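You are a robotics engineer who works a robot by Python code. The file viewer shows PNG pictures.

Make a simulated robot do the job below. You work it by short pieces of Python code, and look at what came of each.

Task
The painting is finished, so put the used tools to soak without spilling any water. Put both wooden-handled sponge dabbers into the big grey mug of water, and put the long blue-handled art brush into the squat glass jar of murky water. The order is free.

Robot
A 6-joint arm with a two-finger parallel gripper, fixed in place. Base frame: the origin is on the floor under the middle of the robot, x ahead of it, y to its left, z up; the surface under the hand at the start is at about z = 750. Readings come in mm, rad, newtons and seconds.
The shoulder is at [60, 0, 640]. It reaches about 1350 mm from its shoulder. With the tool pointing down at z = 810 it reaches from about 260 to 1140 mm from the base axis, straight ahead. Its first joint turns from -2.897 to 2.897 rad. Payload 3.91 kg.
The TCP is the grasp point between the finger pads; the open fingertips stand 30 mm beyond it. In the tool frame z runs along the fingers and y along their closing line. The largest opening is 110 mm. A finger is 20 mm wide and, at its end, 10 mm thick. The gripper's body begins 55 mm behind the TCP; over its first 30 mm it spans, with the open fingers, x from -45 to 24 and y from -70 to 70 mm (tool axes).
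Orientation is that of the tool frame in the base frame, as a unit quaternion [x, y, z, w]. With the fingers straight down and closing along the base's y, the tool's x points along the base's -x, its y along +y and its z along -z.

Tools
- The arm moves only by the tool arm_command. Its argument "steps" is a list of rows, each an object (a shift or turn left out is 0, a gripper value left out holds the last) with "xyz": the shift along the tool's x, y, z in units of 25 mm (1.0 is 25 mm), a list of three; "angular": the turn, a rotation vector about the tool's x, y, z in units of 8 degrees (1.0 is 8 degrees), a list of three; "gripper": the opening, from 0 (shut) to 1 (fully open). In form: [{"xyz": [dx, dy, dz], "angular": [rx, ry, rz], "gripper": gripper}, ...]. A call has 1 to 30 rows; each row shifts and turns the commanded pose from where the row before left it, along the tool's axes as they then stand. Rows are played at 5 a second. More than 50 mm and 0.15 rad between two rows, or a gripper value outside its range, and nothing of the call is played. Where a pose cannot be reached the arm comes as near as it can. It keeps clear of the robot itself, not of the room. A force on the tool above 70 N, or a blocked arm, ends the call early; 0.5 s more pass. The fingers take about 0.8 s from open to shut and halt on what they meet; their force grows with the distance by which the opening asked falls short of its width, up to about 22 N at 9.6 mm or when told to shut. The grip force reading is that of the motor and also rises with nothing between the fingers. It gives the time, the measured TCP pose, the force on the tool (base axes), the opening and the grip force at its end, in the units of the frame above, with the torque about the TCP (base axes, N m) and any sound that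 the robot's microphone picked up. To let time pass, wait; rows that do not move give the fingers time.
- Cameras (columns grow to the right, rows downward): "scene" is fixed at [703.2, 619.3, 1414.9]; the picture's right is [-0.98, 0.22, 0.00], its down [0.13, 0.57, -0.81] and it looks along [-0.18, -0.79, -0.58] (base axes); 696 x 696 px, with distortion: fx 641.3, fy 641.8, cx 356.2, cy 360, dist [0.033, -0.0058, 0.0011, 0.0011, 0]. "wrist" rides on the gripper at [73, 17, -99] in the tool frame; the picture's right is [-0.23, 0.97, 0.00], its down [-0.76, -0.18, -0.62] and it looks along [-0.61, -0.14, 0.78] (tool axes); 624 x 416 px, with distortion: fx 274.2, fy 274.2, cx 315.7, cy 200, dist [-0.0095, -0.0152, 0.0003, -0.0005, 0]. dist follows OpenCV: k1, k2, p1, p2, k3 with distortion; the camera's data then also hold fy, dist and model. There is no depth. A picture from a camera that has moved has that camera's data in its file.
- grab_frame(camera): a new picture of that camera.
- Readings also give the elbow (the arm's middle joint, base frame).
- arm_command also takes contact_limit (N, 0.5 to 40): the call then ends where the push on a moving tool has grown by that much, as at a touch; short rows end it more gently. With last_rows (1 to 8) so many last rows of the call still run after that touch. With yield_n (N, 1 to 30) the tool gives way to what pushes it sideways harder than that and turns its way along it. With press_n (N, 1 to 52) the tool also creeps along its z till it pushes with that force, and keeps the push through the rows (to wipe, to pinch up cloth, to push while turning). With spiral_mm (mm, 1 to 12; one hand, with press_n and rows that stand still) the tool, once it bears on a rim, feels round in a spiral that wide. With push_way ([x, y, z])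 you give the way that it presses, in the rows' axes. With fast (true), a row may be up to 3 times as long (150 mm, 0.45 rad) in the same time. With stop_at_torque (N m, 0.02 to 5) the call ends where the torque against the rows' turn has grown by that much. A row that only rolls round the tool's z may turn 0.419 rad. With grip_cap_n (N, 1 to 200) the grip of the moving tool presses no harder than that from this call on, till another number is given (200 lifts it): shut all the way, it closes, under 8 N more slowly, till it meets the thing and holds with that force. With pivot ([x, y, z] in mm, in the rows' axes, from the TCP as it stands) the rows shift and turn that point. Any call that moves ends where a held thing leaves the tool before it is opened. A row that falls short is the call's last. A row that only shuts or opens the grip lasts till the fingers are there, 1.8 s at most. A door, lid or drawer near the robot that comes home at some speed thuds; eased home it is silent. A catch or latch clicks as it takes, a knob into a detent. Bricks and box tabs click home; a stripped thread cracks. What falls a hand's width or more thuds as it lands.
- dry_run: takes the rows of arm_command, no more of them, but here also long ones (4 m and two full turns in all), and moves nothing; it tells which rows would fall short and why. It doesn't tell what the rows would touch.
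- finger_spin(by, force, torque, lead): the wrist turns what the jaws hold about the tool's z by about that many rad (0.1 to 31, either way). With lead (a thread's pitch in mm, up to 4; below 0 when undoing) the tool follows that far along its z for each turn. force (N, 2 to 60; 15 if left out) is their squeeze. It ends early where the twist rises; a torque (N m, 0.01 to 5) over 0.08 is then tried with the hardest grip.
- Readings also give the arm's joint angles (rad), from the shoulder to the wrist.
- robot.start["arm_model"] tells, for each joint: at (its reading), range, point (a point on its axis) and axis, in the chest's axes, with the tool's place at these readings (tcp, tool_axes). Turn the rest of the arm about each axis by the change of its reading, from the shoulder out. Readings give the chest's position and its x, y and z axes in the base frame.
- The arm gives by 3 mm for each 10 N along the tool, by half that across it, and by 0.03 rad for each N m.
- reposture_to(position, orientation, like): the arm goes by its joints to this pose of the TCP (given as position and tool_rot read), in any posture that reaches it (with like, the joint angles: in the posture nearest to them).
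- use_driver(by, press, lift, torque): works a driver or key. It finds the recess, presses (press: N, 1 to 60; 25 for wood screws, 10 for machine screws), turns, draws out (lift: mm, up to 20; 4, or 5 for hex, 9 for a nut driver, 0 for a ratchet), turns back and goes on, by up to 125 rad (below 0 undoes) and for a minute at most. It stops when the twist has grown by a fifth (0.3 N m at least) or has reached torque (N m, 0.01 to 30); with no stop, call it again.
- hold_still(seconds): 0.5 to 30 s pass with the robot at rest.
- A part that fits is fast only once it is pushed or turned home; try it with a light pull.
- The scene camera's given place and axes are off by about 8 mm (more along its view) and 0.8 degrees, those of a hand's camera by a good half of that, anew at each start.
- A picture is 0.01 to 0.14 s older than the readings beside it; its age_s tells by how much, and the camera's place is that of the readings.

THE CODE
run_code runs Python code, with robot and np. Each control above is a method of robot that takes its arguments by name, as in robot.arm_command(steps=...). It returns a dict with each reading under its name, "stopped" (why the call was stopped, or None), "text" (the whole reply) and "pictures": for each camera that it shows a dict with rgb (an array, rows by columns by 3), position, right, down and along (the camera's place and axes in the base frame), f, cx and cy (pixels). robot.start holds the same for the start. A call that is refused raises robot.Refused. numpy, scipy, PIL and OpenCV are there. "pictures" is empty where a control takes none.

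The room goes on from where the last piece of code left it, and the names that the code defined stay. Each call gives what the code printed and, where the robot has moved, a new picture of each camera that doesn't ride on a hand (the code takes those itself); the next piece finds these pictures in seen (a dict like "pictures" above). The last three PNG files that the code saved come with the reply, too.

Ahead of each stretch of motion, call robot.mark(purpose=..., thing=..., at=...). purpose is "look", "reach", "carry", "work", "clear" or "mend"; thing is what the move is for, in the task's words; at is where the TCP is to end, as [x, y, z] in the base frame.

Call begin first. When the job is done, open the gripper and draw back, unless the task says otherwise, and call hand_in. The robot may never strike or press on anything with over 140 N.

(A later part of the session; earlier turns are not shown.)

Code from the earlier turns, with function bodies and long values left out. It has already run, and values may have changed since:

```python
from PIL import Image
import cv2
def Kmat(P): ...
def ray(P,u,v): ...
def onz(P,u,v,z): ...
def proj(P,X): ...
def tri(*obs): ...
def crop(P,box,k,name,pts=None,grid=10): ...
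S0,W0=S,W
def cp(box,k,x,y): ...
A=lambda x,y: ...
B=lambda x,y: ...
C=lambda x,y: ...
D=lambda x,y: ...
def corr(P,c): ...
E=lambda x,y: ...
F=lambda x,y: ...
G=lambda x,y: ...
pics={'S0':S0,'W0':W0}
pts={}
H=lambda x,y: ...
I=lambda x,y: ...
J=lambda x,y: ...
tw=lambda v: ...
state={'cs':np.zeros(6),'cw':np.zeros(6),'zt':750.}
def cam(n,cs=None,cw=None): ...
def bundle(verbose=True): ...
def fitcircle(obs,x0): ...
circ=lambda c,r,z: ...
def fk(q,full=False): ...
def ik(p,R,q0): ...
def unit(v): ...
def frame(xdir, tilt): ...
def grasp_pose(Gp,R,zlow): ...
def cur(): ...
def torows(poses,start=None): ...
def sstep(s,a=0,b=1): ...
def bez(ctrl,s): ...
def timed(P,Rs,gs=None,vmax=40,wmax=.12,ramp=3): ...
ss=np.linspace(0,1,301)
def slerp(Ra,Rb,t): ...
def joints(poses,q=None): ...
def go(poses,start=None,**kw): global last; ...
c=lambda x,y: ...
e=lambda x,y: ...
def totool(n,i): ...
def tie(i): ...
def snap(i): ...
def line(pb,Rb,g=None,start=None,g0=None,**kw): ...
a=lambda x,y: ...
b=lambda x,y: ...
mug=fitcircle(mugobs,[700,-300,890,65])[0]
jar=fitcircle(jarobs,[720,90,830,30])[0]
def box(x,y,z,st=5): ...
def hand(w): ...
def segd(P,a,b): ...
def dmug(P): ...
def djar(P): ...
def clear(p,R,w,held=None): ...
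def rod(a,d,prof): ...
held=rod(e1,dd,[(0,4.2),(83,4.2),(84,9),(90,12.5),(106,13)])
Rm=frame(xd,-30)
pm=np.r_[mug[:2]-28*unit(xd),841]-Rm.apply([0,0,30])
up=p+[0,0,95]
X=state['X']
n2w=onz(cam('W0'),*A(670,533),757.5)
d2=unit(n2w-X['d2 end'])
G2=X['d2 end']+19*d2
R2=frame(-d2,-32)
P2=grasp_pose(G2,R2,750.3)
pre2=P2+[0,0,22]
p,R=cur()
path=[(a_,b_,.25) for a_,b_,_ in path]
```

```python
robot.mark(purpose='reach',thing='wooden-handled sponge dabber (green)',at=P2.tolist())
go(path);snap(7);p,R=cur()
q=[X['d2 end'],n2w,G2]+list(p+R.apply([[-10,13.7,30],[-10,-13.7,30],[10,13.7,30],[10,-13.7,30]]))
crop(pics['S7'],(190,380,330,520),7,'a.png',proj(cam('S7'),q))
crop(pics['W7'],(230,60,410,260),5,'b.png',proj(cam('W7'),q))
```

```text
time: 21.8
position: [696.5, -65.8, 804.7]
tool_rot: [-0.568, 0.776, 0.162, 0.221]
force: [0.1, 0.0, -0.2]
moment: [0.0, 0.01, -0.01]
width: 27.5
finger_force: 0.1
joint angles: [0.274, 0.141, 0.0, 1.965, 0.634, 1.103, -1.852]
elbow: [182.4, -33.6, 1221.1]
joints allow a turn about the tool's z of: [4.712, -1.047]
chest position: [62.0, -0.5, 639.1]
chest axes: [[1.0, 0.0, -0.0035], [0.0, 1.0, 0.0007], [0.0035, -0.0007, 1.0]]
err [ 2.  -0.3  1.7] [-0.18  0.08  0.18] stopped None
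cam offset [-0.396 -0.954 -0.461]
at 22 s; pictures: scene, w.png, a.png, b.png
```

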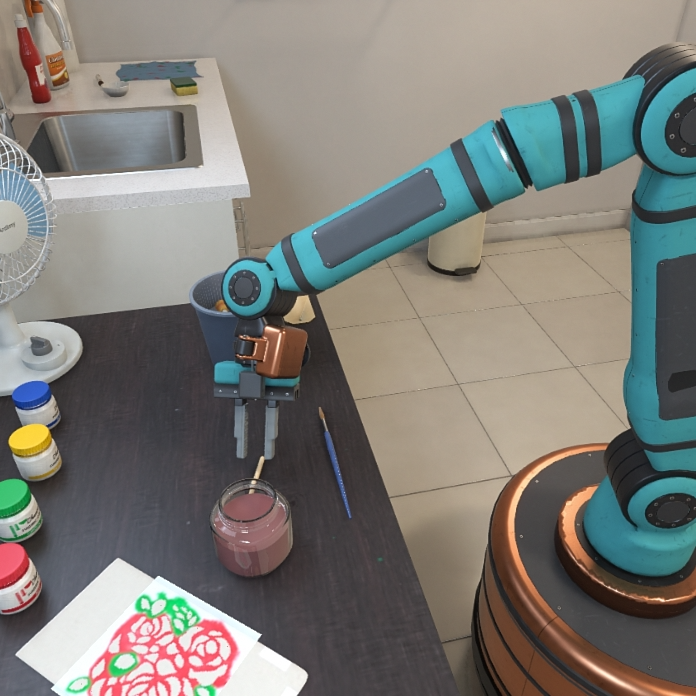

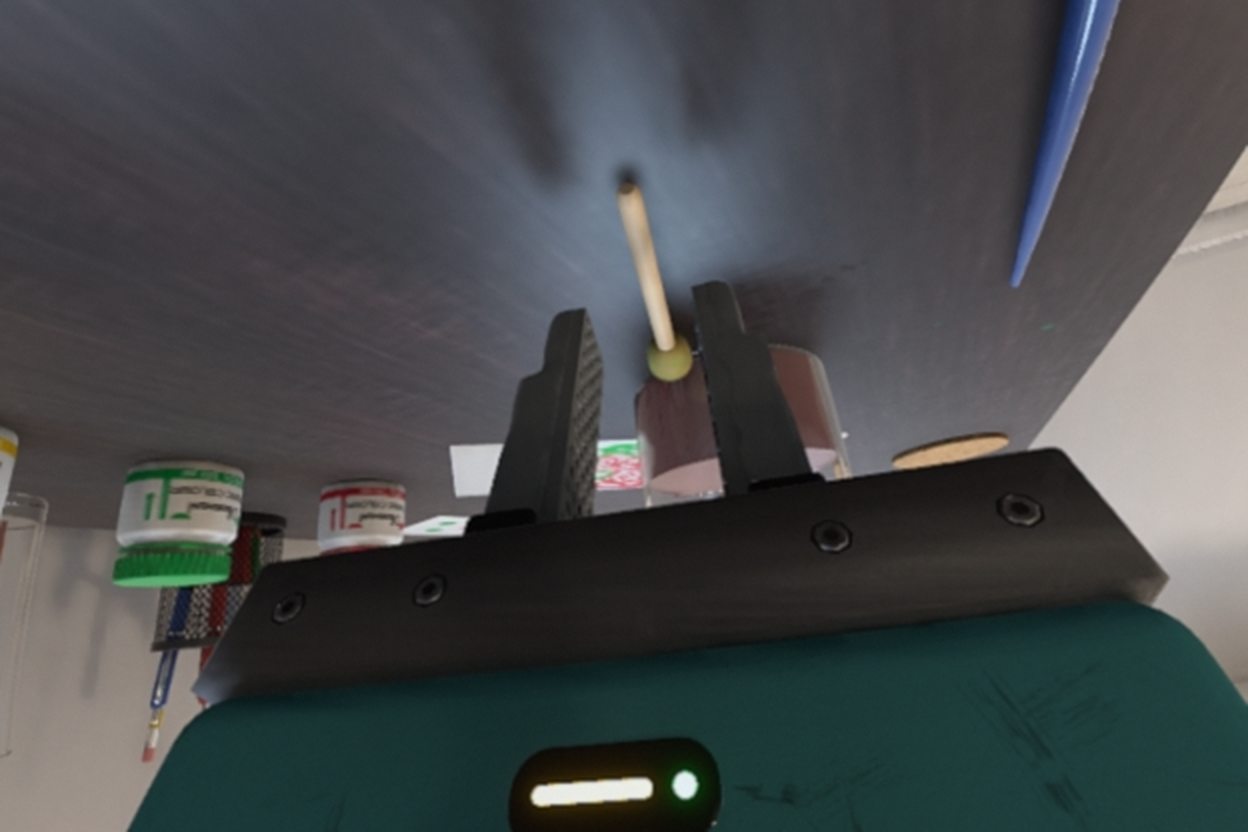

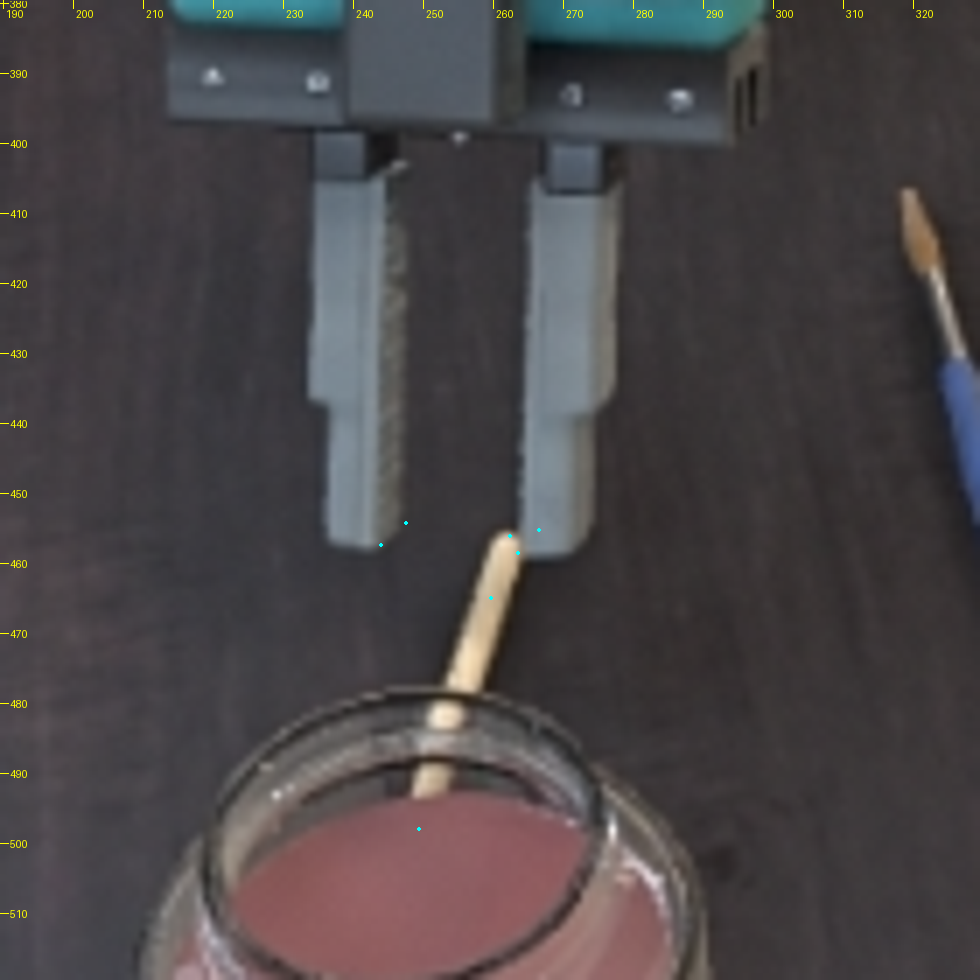

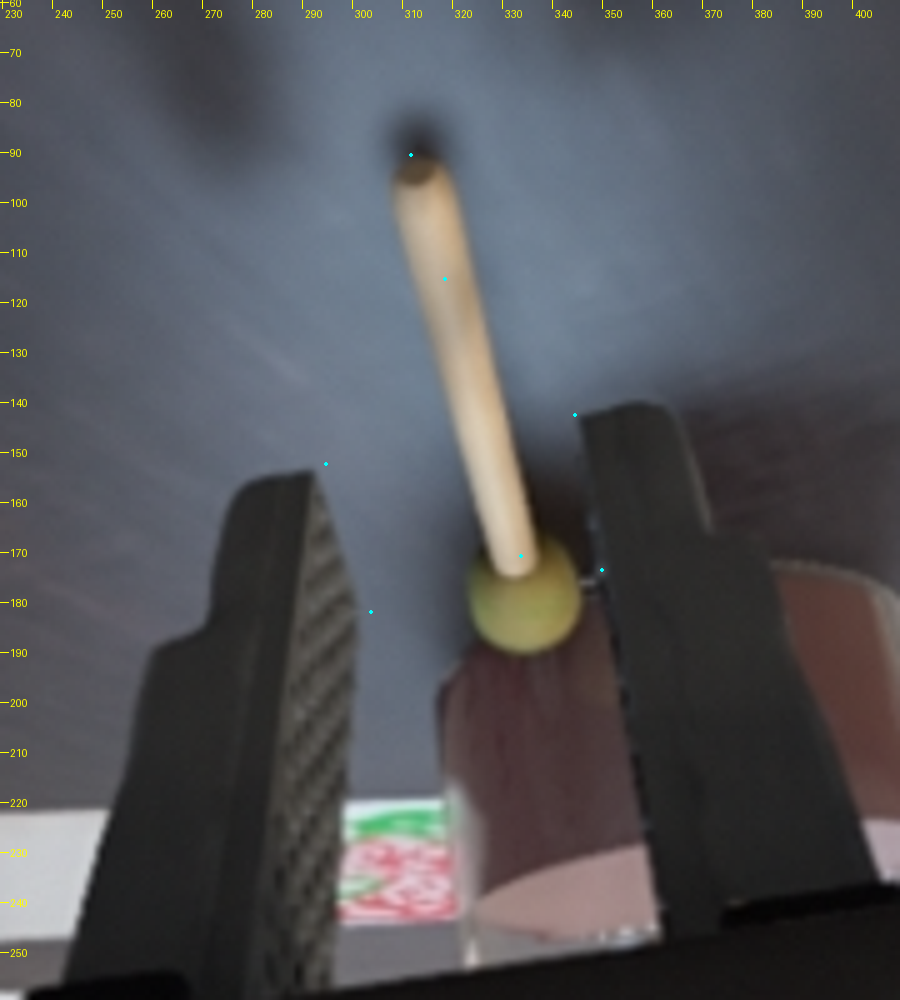

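```python
b=lambda x,y:cp((230,60),5,x,y)
pts['d2 end'][2]['W7']=b(414,165)
pts['d2 neck']=[None,0,{'W0':A(670,533),'W7':b(514,555)}]
pts['brush end'][2]['W7']=(1015/2-.5,285/2-.5)
bundle(False);X=state['X'];print(X['d2 end'],X['d2 neck'],X['brush end'],X['brush tip'])
d2=unit(X['d2 neck']-X['d2 end']);G2=X['d2 end']+19*d2
R2=frame(-d2,-32);P2=grasp_pose(G2,R2,750.2);print(P2)
robot.mark(purpose='reach',thing='wooden-handled sponge dabber (green)',at=P2.tolist())
go(line(P2,R2,vmax=5,ramp=1),contact_limit=2.5)
```

```text
cs [-5.291 -7.994  2.595 -0.775  0.094  0.122] cw [-4.588 -1.084 -5.965  0.069  0.328 -0.607] zt 749.1461973250991 +- 0.4937269587176811 rms 0.5314164624501364
[691.052 -75.883 753.277] [717.715   3.999 757.077] [591.159  62.656 751.483] [ 591.337 -163.732  755.883]
[694.713 -64.915 780.941]
time: 23.4
position: [694.6, -67.0, 780.4]
tool_rot: [-0.561, 0.781, 0.162, 0.224]
force: [0.4, 0.1, -0.1]
moment: [0.01, 0.04, 0.0]
width: 27.5
finger_force: 0.1
joint angles: [0.274, 0.154, 0.0, 1.997, 0.651, 1.061, -1.869]
elbow: [190.4, -36.5, 1218.0]
joints allow a turn about the tool's z of: [4.887, -1.047]
chest position: [62.1, -0.5, 639.1]
chest axes: [[1.0, 0.0, -0.0035], [0.0, 1.0, 0.0007], [0.0035, -0.0007, 1.0]]
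err [-0.1 -2.1 -0.5] [ 0.1   0.07 -0.13] stopped None
at 23 s; pictures: scene
```

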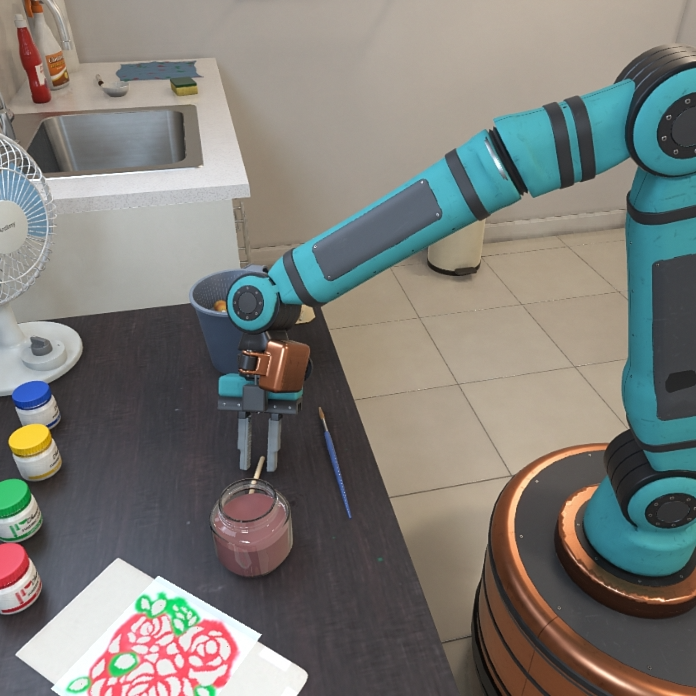

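```python
p,R=cur()
go([(p,R,0)]);snap(8)
p,R=cur()
crop(pics['W8'],(230,60,410,260),5,'b.png',proj(cam('W8'),[X['d2 end'],X['d2 neck']]))
crop(pics['S6'],(175,250,325,390),6,'a.png')
```

```text
time: 24.1
position: [693.1, -66.4, 780.6]
tool_rot: [-0.561, 0.781, 0.162, 0.224]
force: [0.2, 0.5, 0.2]
mean force: [0.52, -0.31, 0.73]
moment: [0.01, -0.05, 0.0]
width: 5.1
finger_force: 21.6
joint angles: [0.274, 0.154, 0.0, 1.997, 0.651, 1.061, -1.868]
elbow: [190.4, -36.5, 1218.0]
joints allow a turn about the tool's z of: [4.887, -1.047]
chest position: [62.0, -0.5, 639.1]
chest axes: [[1.0, 0.0, -0.0035], [0.0, 1.0, 0.0007], [0.0035, -0.0007, 1.0]]
err [-1.5  0.6  0.2] [0. 0. 0.] stopped None
cam offset [0.222 1.964 1.653]
at 24 s; pictures: scene, w.png, b.png, a.png
```

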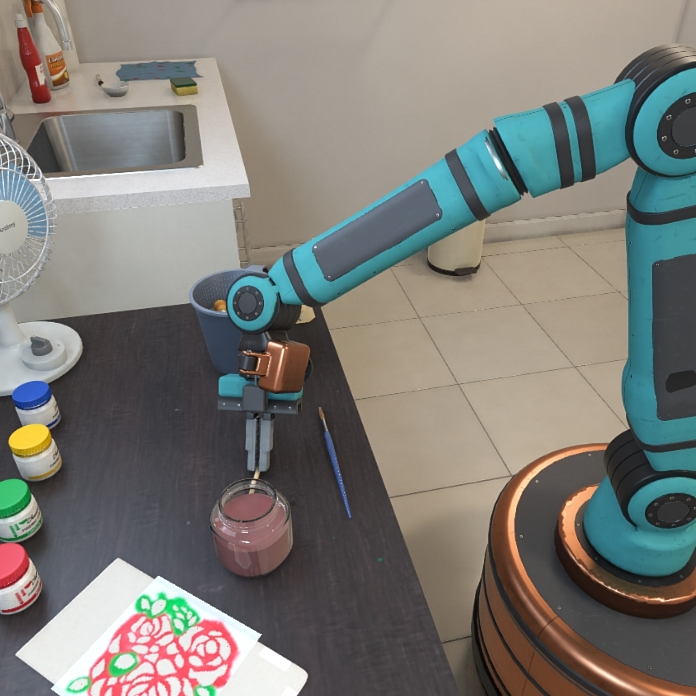

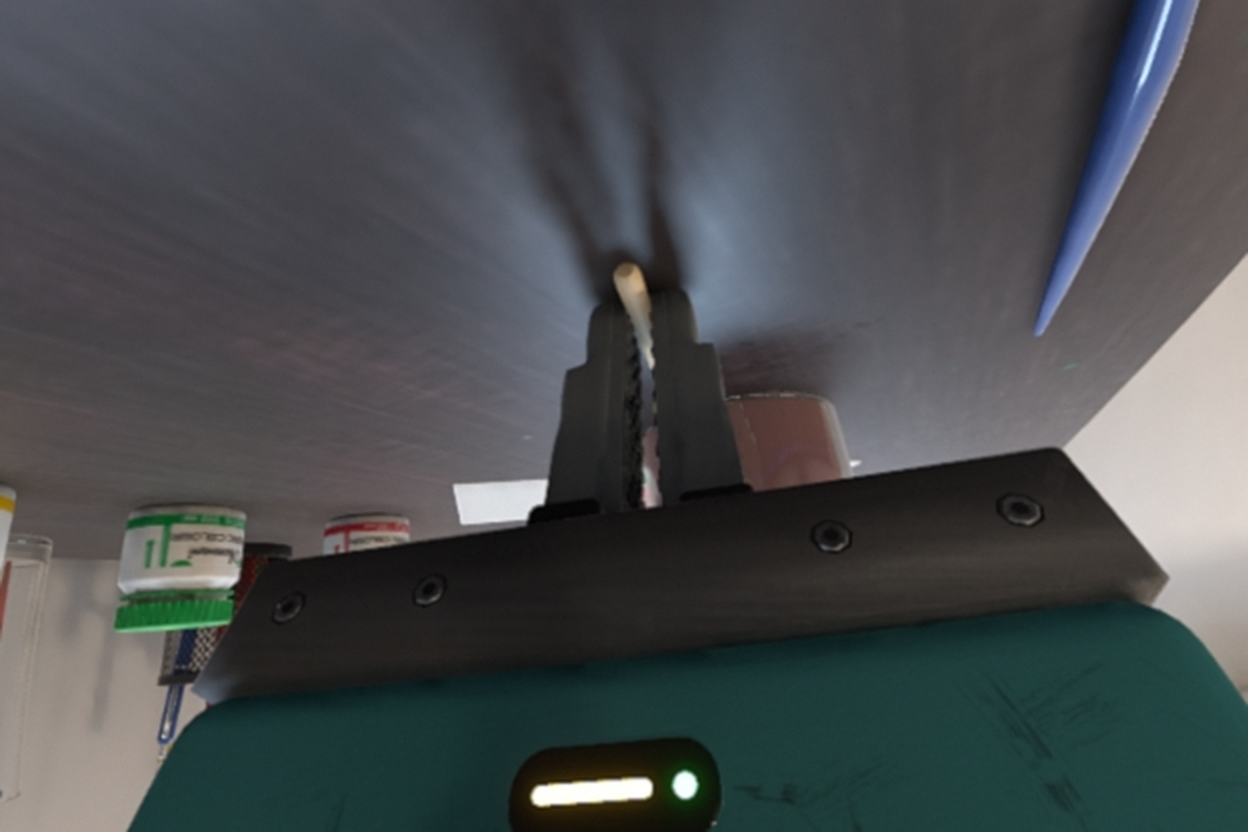

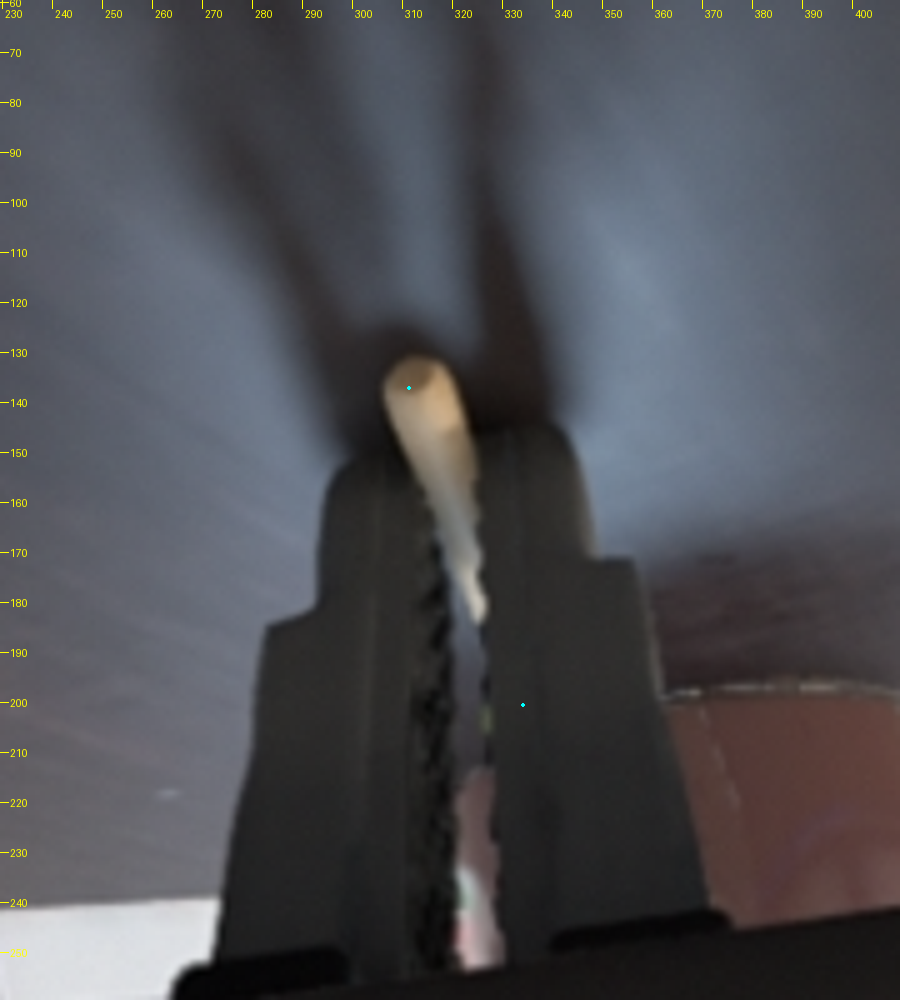

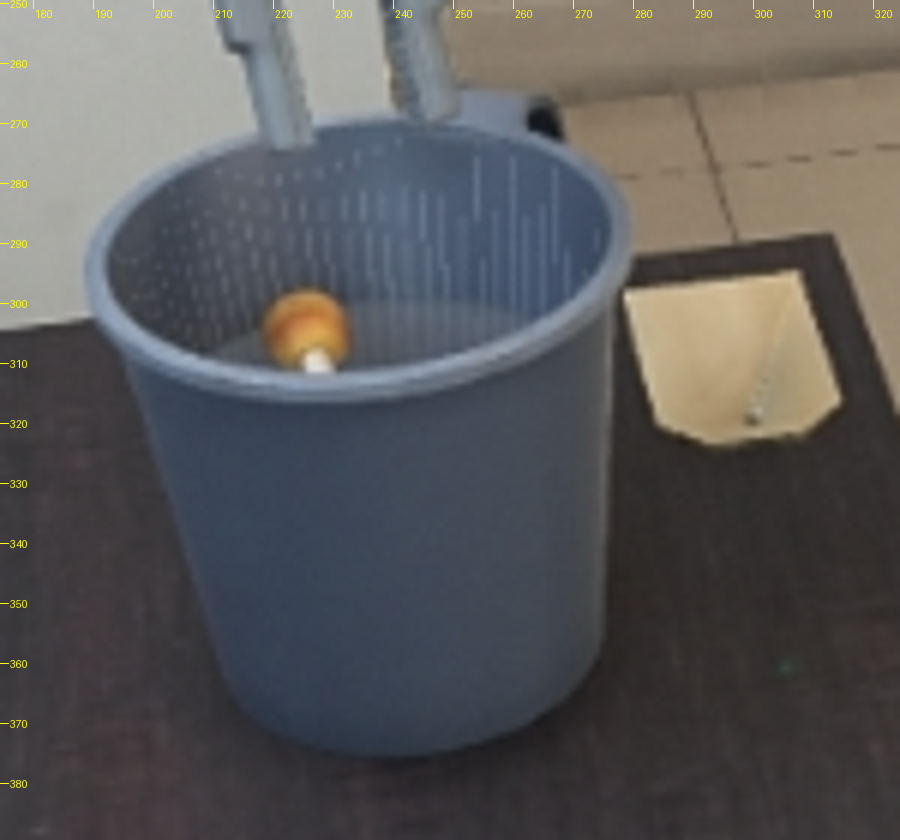

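```python
p,R=cur()
e2=R.inv().apply(X['d2 end']-p);n2=R.inv().apply(X['d2 neck']-p);print(e2,n2);e2[1]=n2[1]=0
dd2=unit(n2-e2);held2=rod(e2,dd2,[(0,3.6),(84,3.6),(85,7),(90,9.5),(101,10)])
print('floating head',onz(cam('S6'),225.5,304.5,838)-mug[:3],onz(cam('S8'),219,305.5,838)-mug[:3],'end',onz(cam('W6'),291.5,63.5,833)-mug[:3])
xd=unit([.25,-1]);sd=np.array([xd[1],-xd[0]])
for beta in(26,30):
  for off in(18,26):
    for z in (845,850):
      Rm=frame(xd,beta);pm=np.r_[mug[:2]+off*xd+16*sd,z]-Rm.apply([0,0,30])
      print(beta,off,z,pm.round(),clear(pm,Rm,22,held2))
Rm=frame(xd,28);pm=np.r_[mug[:2]+22*xd+16*sd,848]-Rm.apply([0,0,30]);hov=pm+[0,0,125]
path=timed(bez([p,p+[0,-10,190],[690,-190,1030],hov+[0,15,45],hov],ss),slerp(R,Rm,sstep(ss,.02,1)),vmax=40)
for pp,RR,_ in path:print(pp.round(),clear(pp,RR,7,held2))
print(joints(path)[::4]);print(robot.dry_run(steps=torows(path))['text'])
```

```text
[22.679 -1.129 18.029] [-50.696  -0.926  59.533]
floating head [ 19.353 -41.724 -49.256] [ 30.544 -40.862 -49.256] end [  5.22   47.896 -54.256]
26 18 845 [ 682. -341.  872.] {'fing': 16.9, 'body': 11.9, 'cop': 32.8, 'cam': 91.6, 'wrist': 100.9, 'held': 16.6, 'low': 27.5}
26 18 850 [ 682. -341.  877.] {'fing': 17.6, 'body': 16.9, 'cop': 37.1, 'cam': 96.6, 'wrist': 105.7, 'held': 17.3, 'low': 32.5}
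26 26 845 [ 684. -348.  872.] {'fing': 11.8, 'body': 12.0, 'cop': 29.4, 'cam': 91.0, 'wrist': 98.6, 'held': 17.5, 'low': 27.5}
26 26 850 [ 684. -348.  877.] {'fing': 12.5, 'body': 16.9, 'cop': 33.7, 'cam': 95.9, 'wrist': 103.4, 'held': 18.2, 'low': 32.5}
30 18 845 [ 682. -339.  871.] {'fing': 17.2, 'body': 6.4, 'cop': 28.8, 'cam': 91.9, 'wrist': 96.3, 'held': 19.3, 'low': 25.3}
30 18 850 [ 682. -339.  876.] {'fing': 17.9, 'body': 11.4, 'cop': 33.2, 'cam': 96.9, 'wrist': 100.8, 'held': 20.0, 'low': 30.3}
30 26 845 [ 684. -347.  871.] {'fing': 12.2, 'body': 6.4, 'cop': 25.0, 'cam': 91.7, 'wrist': 93.0, 'held': 18.9, 'low': 25.3}
30 26 850 [ 684. -347.  876.] {'fing': 12.8, 'body': 11.4, 'cop': 29.2, 'cam': 96.6, 'wrist': 97.7, 'held': 19.6, 'low': 30.3}
[693. -67. 791.] {'fing': 11.2, 'body': 75.7, 'cop': 104.9, 'cam': 58.0, 'wrist': 52.5, 'held': 7.1, 'low': 9.2}
[693. -69. 813.] {'fing': 32.5, 'body': 95.3, 'cop': 121.2, 'cam': 51.2, 'wrist': 61.7, 'held': 9.3, 'low': 30.4}
[693. -75. 844.] {'fing': 64.0, 'body': 99.0, 'cop': 148.1, 'cam': 45.2, 'wrist': 78.7, 'held': 15.8, 'low': 60.7}
[693. -86. 880.] {'fing': 99.4, 'body': 111.9, 'cop': 163.1, 'cam': 52.4, 'wrist': 108.8, 'held': 42.0, 'low': 93.2}
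[ 692. -102.  914.] {'fing': 132.8, 'body': 120.7, 'cop': 170.7, 'cam': 69.7, 'wrist': 144.6, 'held': 70.0, 'low': 121.7}
[ 692. -124.  944.] {'fing': 130.0, 'body': 132.7, 'cop': 180.7, 'cam': 103.4, 'wrist': 181.7, 'held': 103.6, 'low': 145.1}
[ 691. -148.  969.] {'fing': 116.8, 'body': 146.2, 'cop': 190.3, 'cam': 138.3, 'wrist': 213.2, 'held': 106.5, 'low': 161.5}
[ 690. -172.  987.] {'fing': 104.6, 'body': 157.9, 'cop': 197.8, 'cam': 166.4, 'wrist': 237.1, 'held': 98.3, 'low': 172.0}
[ 689. -196. 1000.] {'fing': 97.2, 'body': 167.9, 'cop': 203.2, 'cam': 190.8, 'wrist': 255.5, 'held': 96.9, 'low': 178.6}
[ 688. -221. 1010.] {'fing': 95.1, 'body': 176.4, 'cop': 206.6, 'cam': 209.9, 'wrist': 269.7, 'held': 92.7, 'low': 182.5}
[ 687. -245. 1018.] {'fing': 98.1, 'body': 182.6, 'cop': 208.0, 'cam': 223.0, 'wrist': 277.7, 'held': 74.6, 'low': 184.2}
[ 686. -271. 1022.] {'fing': 99.9, 'body': 180.4, 'cop': 205.4, 'cam': 232.9, 'wrist': 275.4, 'held': 52.7, 'low': 183.9}
[ 685. -297. 1022.] {'fing': 105.2, 'body': 171.2, 'cop': 193.2, 'cam': 238.2, 'wrist': 264.6, 'held': 40.7, 'low': 181.0}
[ 684. -321. 1018.] {'fing': 107.0, 'body': 160.1, 'cop': 174.5, 'cam': 236.9, 'wrist': 249.5, 'held': 44.8, 'low': 174.5}
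[ 683. -338. 1008.] {'fing': 96.9, 'body': 146.8, 'cop': 155.6, 'cam': 228.3, 'wrist': 232.2, 'held': 45.4, 'low': 163.5}
[ 683. -344.  999.] {'fing': 87.4, 'body': 137.2, 'cop': 144.6, 'cam': 219.3, 'wrist': 221.5, 'held': 42.2, 'low': 154.4}
[[ 0.278  0.153  0.     1.982  0.646  1.079 -1.858]
 [ 0.3    0.089  0.     1.801  0.471  1.274 -1.756]
 [ 0.327  0.089  0.     1.605  0.08   1.391 -1.859]
 [ 0.363  0.092  0.     1.582 -0.288  1.271 -2.038]]
every row is in reach
at 24 s; pictures: scene
```

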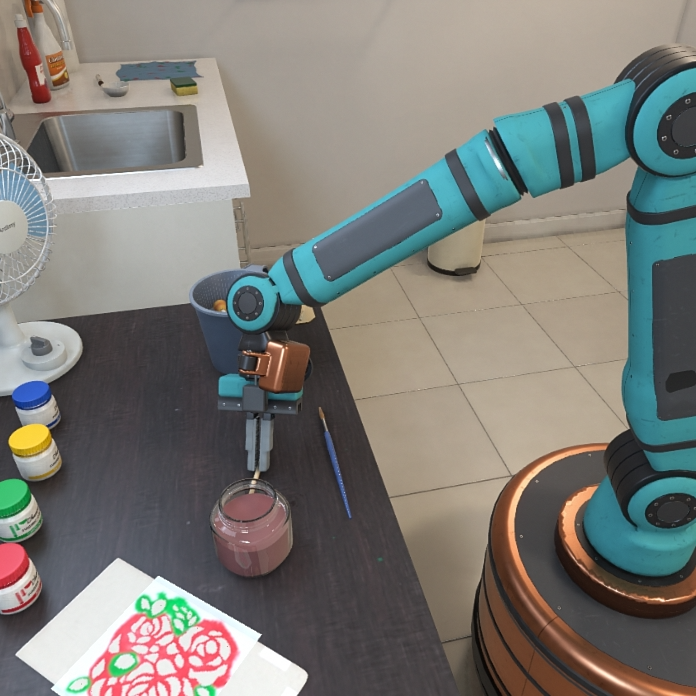

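```python
path=timed(bez([p,p+[-3,-18,190],[690,-190,1030],hov+[0,15,45],hov],ss),slerp(R,Rm,sstep(ss,.02,1)),vmax=40)
print(min(clear(pp,RR,7,held2)['cam'] for pp,RR,_ in path))
robot.mark(purpose='carry',thing='wooden-handled sponge dabber (green)',at=pm.tolist())
go(path);snap(9);p,R=cur()
crop(pics['S9'],(130,100,340,390),4,'a.png',proj(cam('S9'),p+R.apply([e2,n2,e2+101*dd2])))
crop(pics['W9'],(160,30,460,300),4,'w.png',proj(cam('W9'),circ(mug,mug[3],mug[2])),grid=20)
```

```text
43.6
time: 25.9
position: [691.2, -128.5, 945.5]
tool_rot: [-0.619, 0.765, 0.09, 0.153]
force: [-0.7, 0.5, 0.3]
moment: [-0.01, 0.0, -0.01]
width: 0.0
finger_force: 17.5
joint angles: [0.312, 0.075, 0.0, 1.74, 0.368, 1.323, -1.763]
elbow: [146.2, -26.4, 1226.9]
joints allow a turn about the tool's z of: [4.712, -1.222]
chest position: [61.9, -0.5, 639.1]
chest axes: [[1.0, 0.0, -0.0033], [0.0, 1.0, 0.0007], [0.0033, -0.0007, 1.0]]
stopped in row 7: the held thing left the tool; the commanded pose is now the measured one
err [  8. 215. -54.] [ 48.64  -2.19 -23.76] stopped stopped in row 7: the held thing left the tool; the commanded pose is now the measured one
cam offset [-1.35   1.925  1.044]
at 27 s; pictures: scene, a.png, w.png
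```

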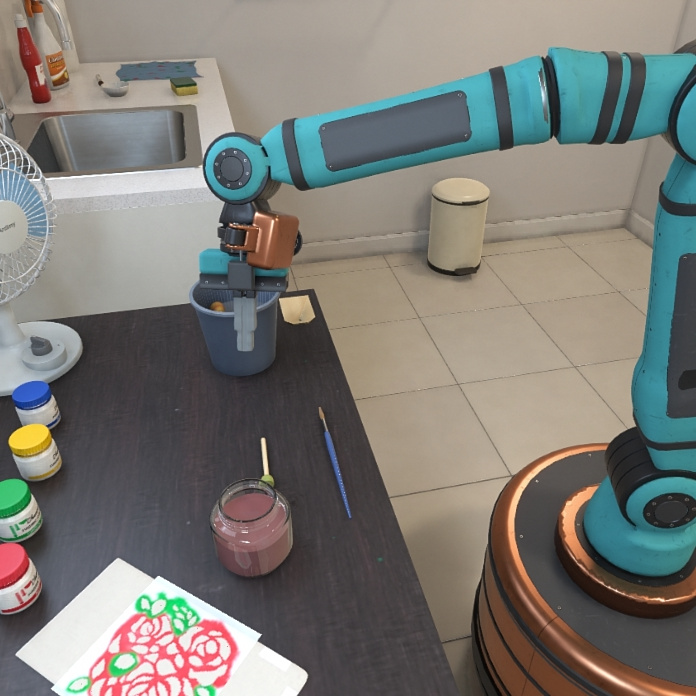

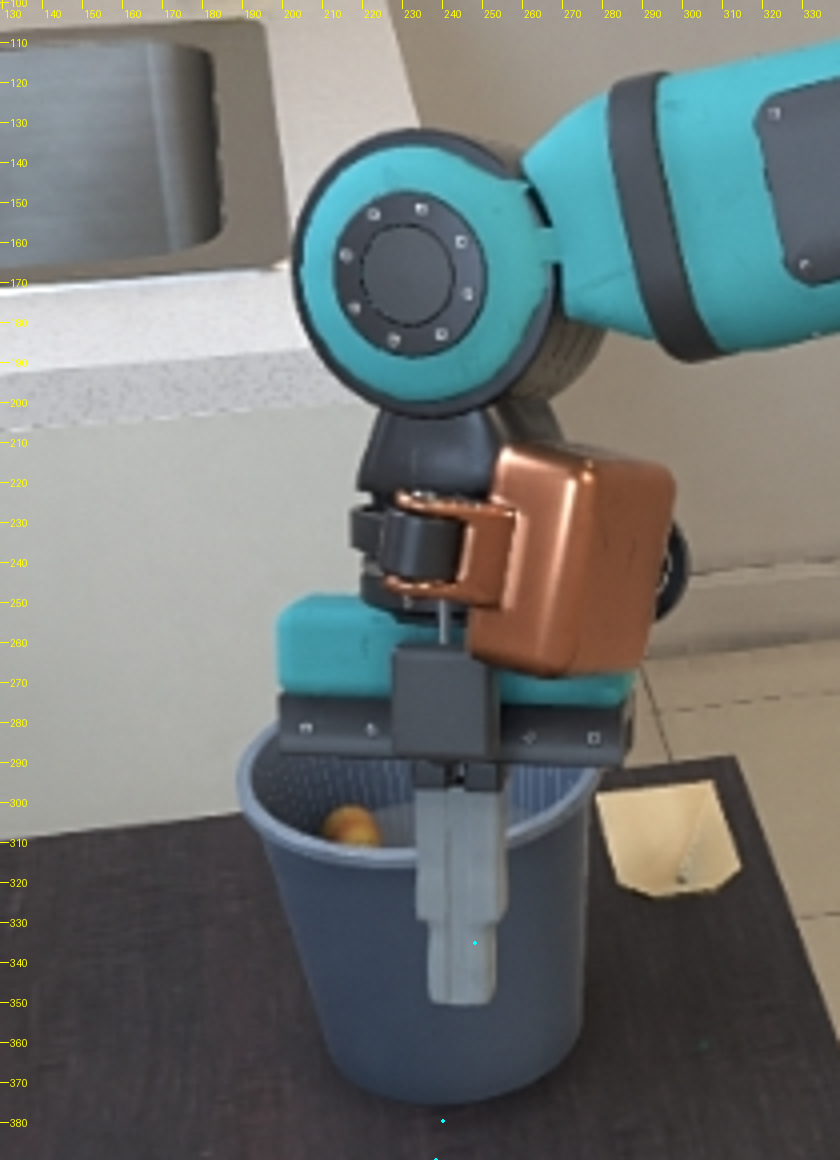

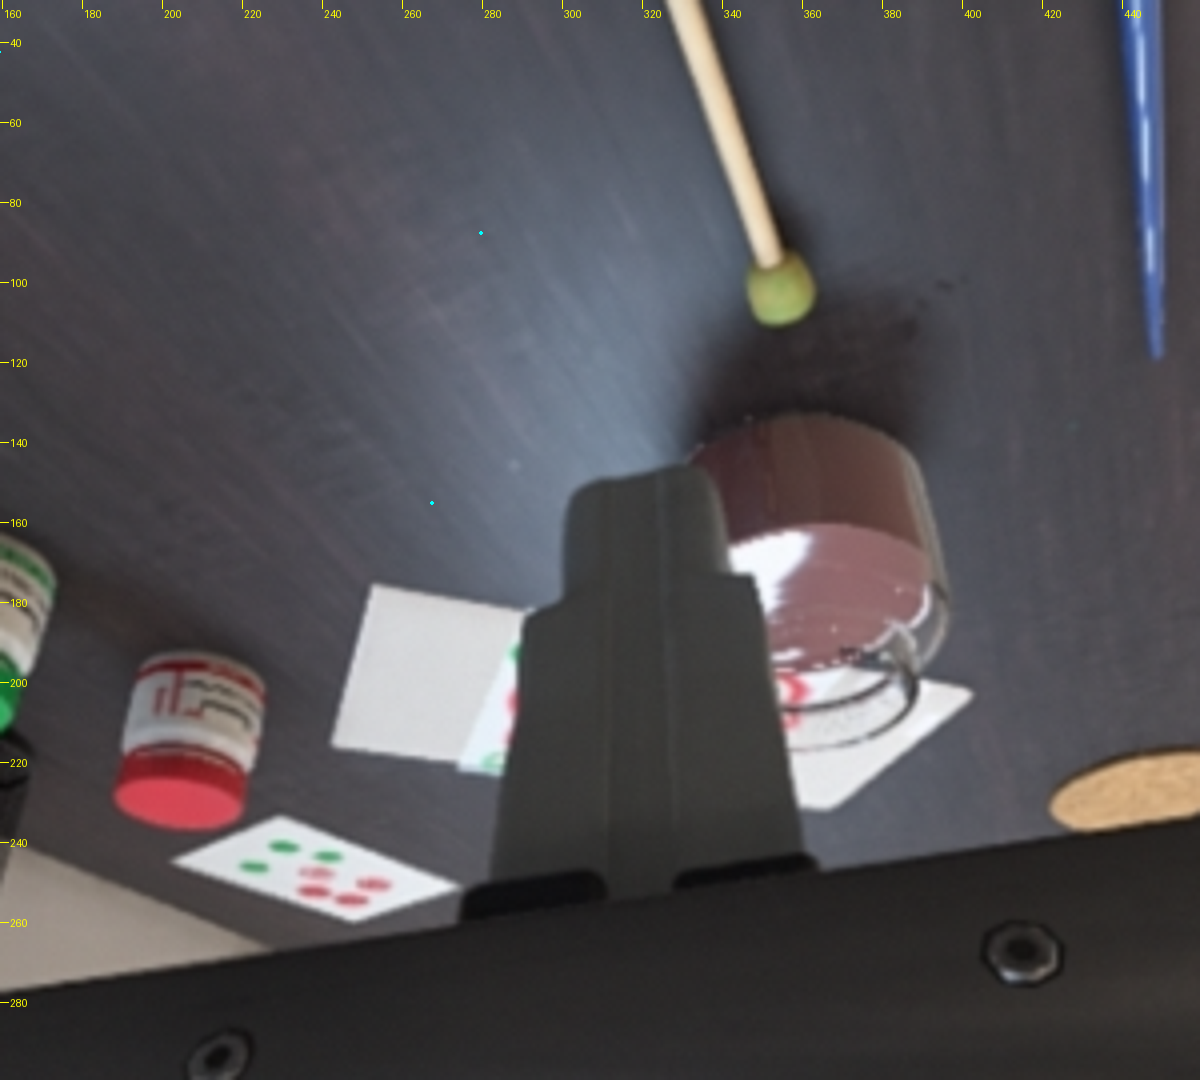

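```python
snap(10)
crop(pics['S10'],(190,410,330,600),7,'a.png',proj(cam('S10'),circ(jar,jar[3],jar[2])))
crop(pics['W10'],(280,0,470,150),6,'w.png',proj(cam('W10'),[X['brush end'],X['green dot'],X['whitedot'],X['ferrule/blue']]))
dif=np.abs(pics['S10']['rgb'].astype(int)-pics['S9']['rgb']).max(2);print(dif[420:500,240:290].max())
dif=np.abs(pics['S10']['rgb'].astype(int)-S0['rgb']).max(2);Image.fromarray(np.clip(dif*3,0,255).astype('uint8')).save('b.png')
```

```text
cam offset [-1.35   1.925  0.944]
182
at 27 s; pictures: a.png, w.png, b.png
```

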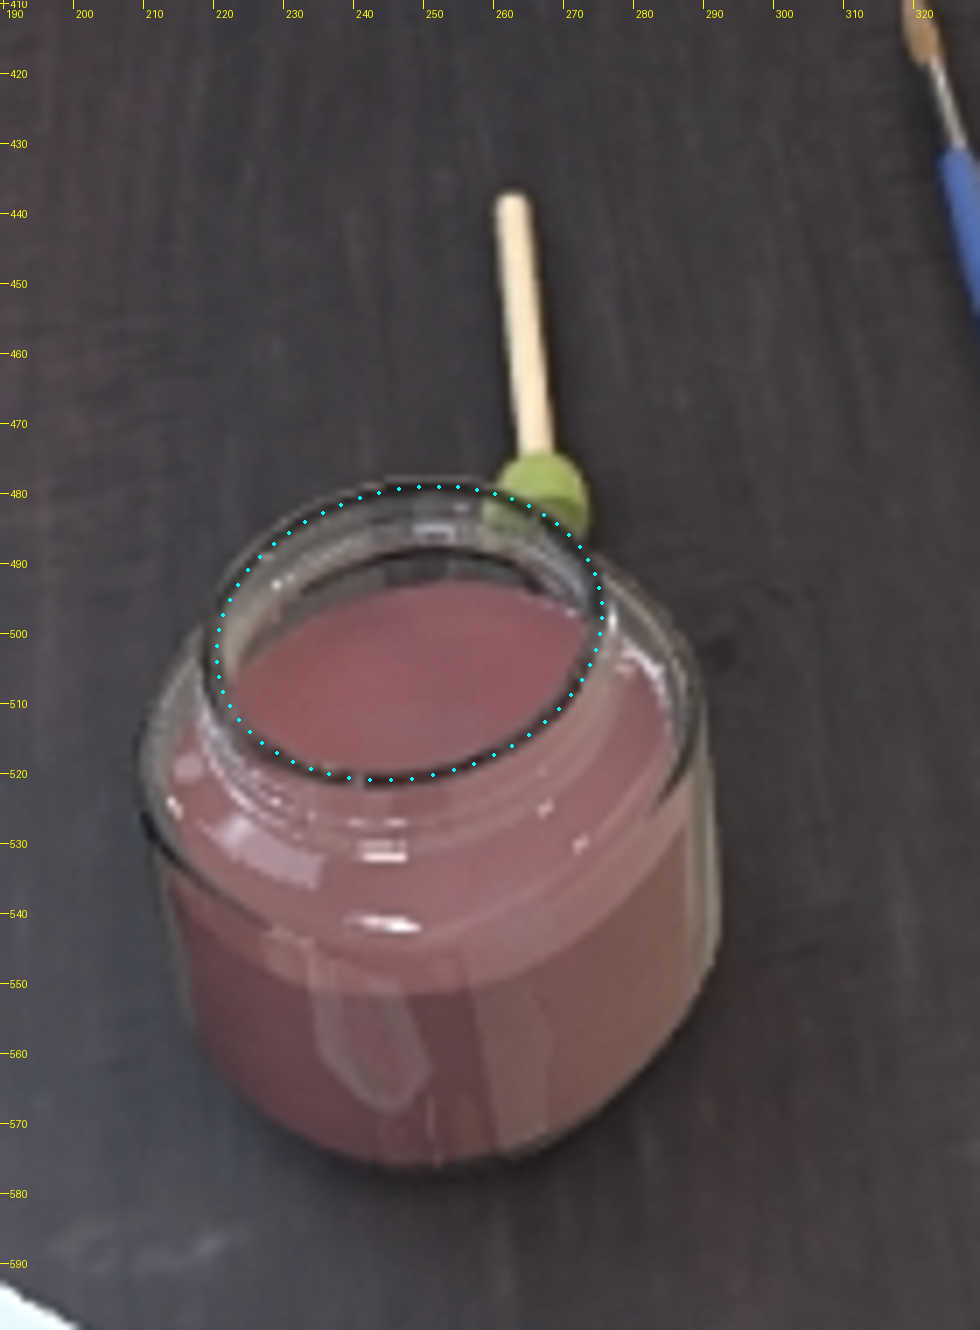

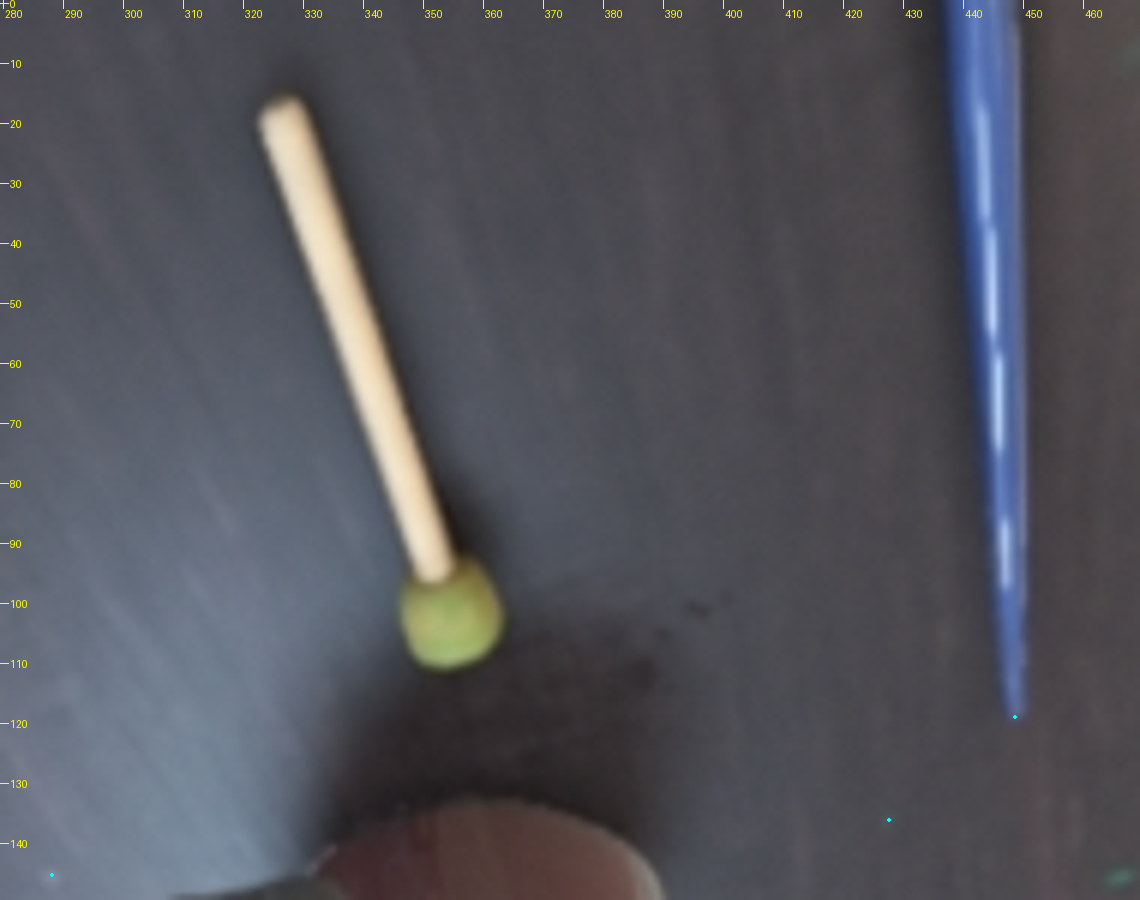

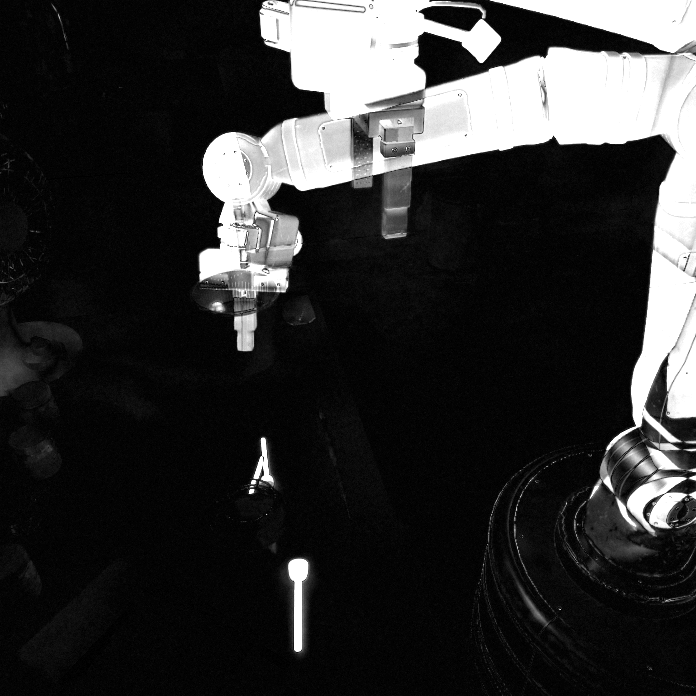

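```python
import time
def rodline(P,box):
    im=P['rgb'][box[1]:box[3],box[0]:box[2]].astype(int)
    m=(im[...,0]>165)&(im[...,0]-im[...,2]>15)&(im[...,0]>=im[...,1]+3)
    n,lab,st,_=cv2.connectedComponentsWithStats(m.astype('uint8'));m=lab==1+np.argmax(st[1:,4])
    v,u=np.nonzero(m);Q=np.c_[u+box[0],v+box[1]].astype(float);c=Q.mean(0);d=np.linalg.svd(Q-c,full_matrices=False)[2][0];d*=np.sign(d[1]);t=(Q-c)@d
    return c+t.min()*d,c+t.max()*d
for n in('W9','W10'):print(n,rodline(pics[n],(290,0,400,125)))
for i in range(3):
    snap(11);print(rodline(pics['W11'],(290,0,400,125)));time.sleep(.4)
```

```text
W9 (array([326.049,  17.983]), array([352.599,  95.796]))
W10 (array([326.015,  17.995]), array([352.713,  96.098]))
cam offset [-1.35   1.925  0.944]
(array([326.028,  17.991]), array([352.723,  96.095]))
cam offset [-1.35   1.925  0.944]
(array([326.015,  17.995]), array([352.701,  96.102]))
cam offset [-1.35   1.925  0.944]
(array([325.964,  18.012]), array([352.737,  96.09 ]))
at 27 s; pictures: w.png
```

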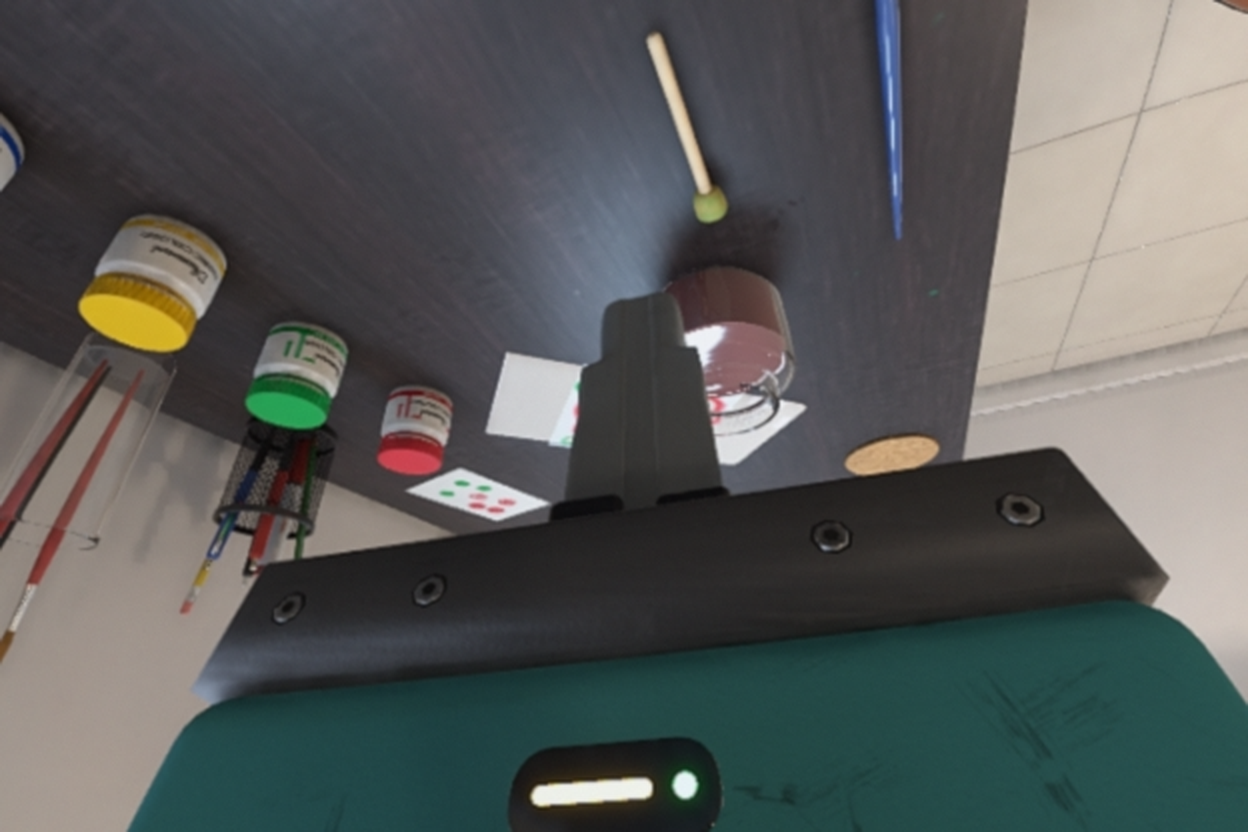

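```python
a=lambda x,y:cp((190,410),7,x,y);b=lambda x,y:cp((280,0),6,x,y)
print(tri((cam('S10'),*a(512,196)),(cam('W10'),*b(279,100))),tri((cam('S10'),*a(538,468)),(cam('W10'),*b(436,572))))
E2=onz(cam('W10'),*b(279,100),753);N2=onz(cam('W10'),*b(436,572),758);print(E2,N2)
d2=unit(N2-E2);G2=E2+40*d2
R2=frame(-d2,-15);P2=grasp_pose(G2,R2,749.6);pre2=P2+[0,0,14];print(P2,clear(P2,R2,28))
p,R=cur()
path=timed(bez([p,p+[0,25,-25],pre2+[0,0,70],pre2],ss),slerp(R,R2,sstep(ss,0,.8)),vmax=34,ramp=2)
path=[(a_,b_,.25) for a_,b_,_ in path]
cl=[clear(pp,RR,28) for pp,RR,_ in path];print({k:min(c[k] for c in cl) for k in cl[0]})
assert min(min(c['cam'],c['wrist']) for c in cl)>25
robot.mark(purpose='mend',thing='wooden-handled sponge dabber (green)',at=P2.tolist())
go(path);snap(12);p,R=cur()
q=[E2,N2,G2]
crop(pics['S12'],(190,380,330,520),7,'a.png',proj(cam('S12'),q))
crop(pics['W12'],(230,40,410,260),5,'w.png',proj(cam('W12'),q))
```

```text
(array([ 686.572, -114.862,  753.376]), [0.1, 0.1]) (array([690.299, -29.786, 758.012]), [0.1, 0.1])
[ 686.493 -114.685  753.   ] [690.421 -29.781 758.   ]
[688.426 -72.904 781.166] {'fing': 0.3, 'body': 78.8, 'cop': 75.4, 'cam': 50.7, 'wrist': 99.8}
{'fing': 14.3, 'body': 88.2, 'cop': 84.5, 'cam': 50.9, 'wrist': 104.3}
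time: 28.4
position: [688.3, -72.4, 796.3]
tool_rot: [-0.684, 0.717, 0.092, 0.096]
force: [-0.7, 0.0, -0.1]
moment: [0.04, -0.02, 0.0]
width: 28.1
finger_force: 0.0
joint angles: [0.197, 0.148, 0.0, 1.925, 0.291, 1.122, -1.857]
elbow: [191.9, -27.4, 1220.5]
joints allow a turn about the tool's z of: [4.712, -1.047]
chest position: [62.1, -0.4, 639.1]
chest axes: [[1.0, 0.0, -0.0036], [0.0, 1.0, 0.0005], [0.0036, -0.0005, 1.0]]
err [-0.1  0.5  1.1] [ 0.29  0.02 -0.05] stopped None
cam offset [-1.128  1.612 -0.164]
at 29 s; pictures: scene, a.png, w.png
```

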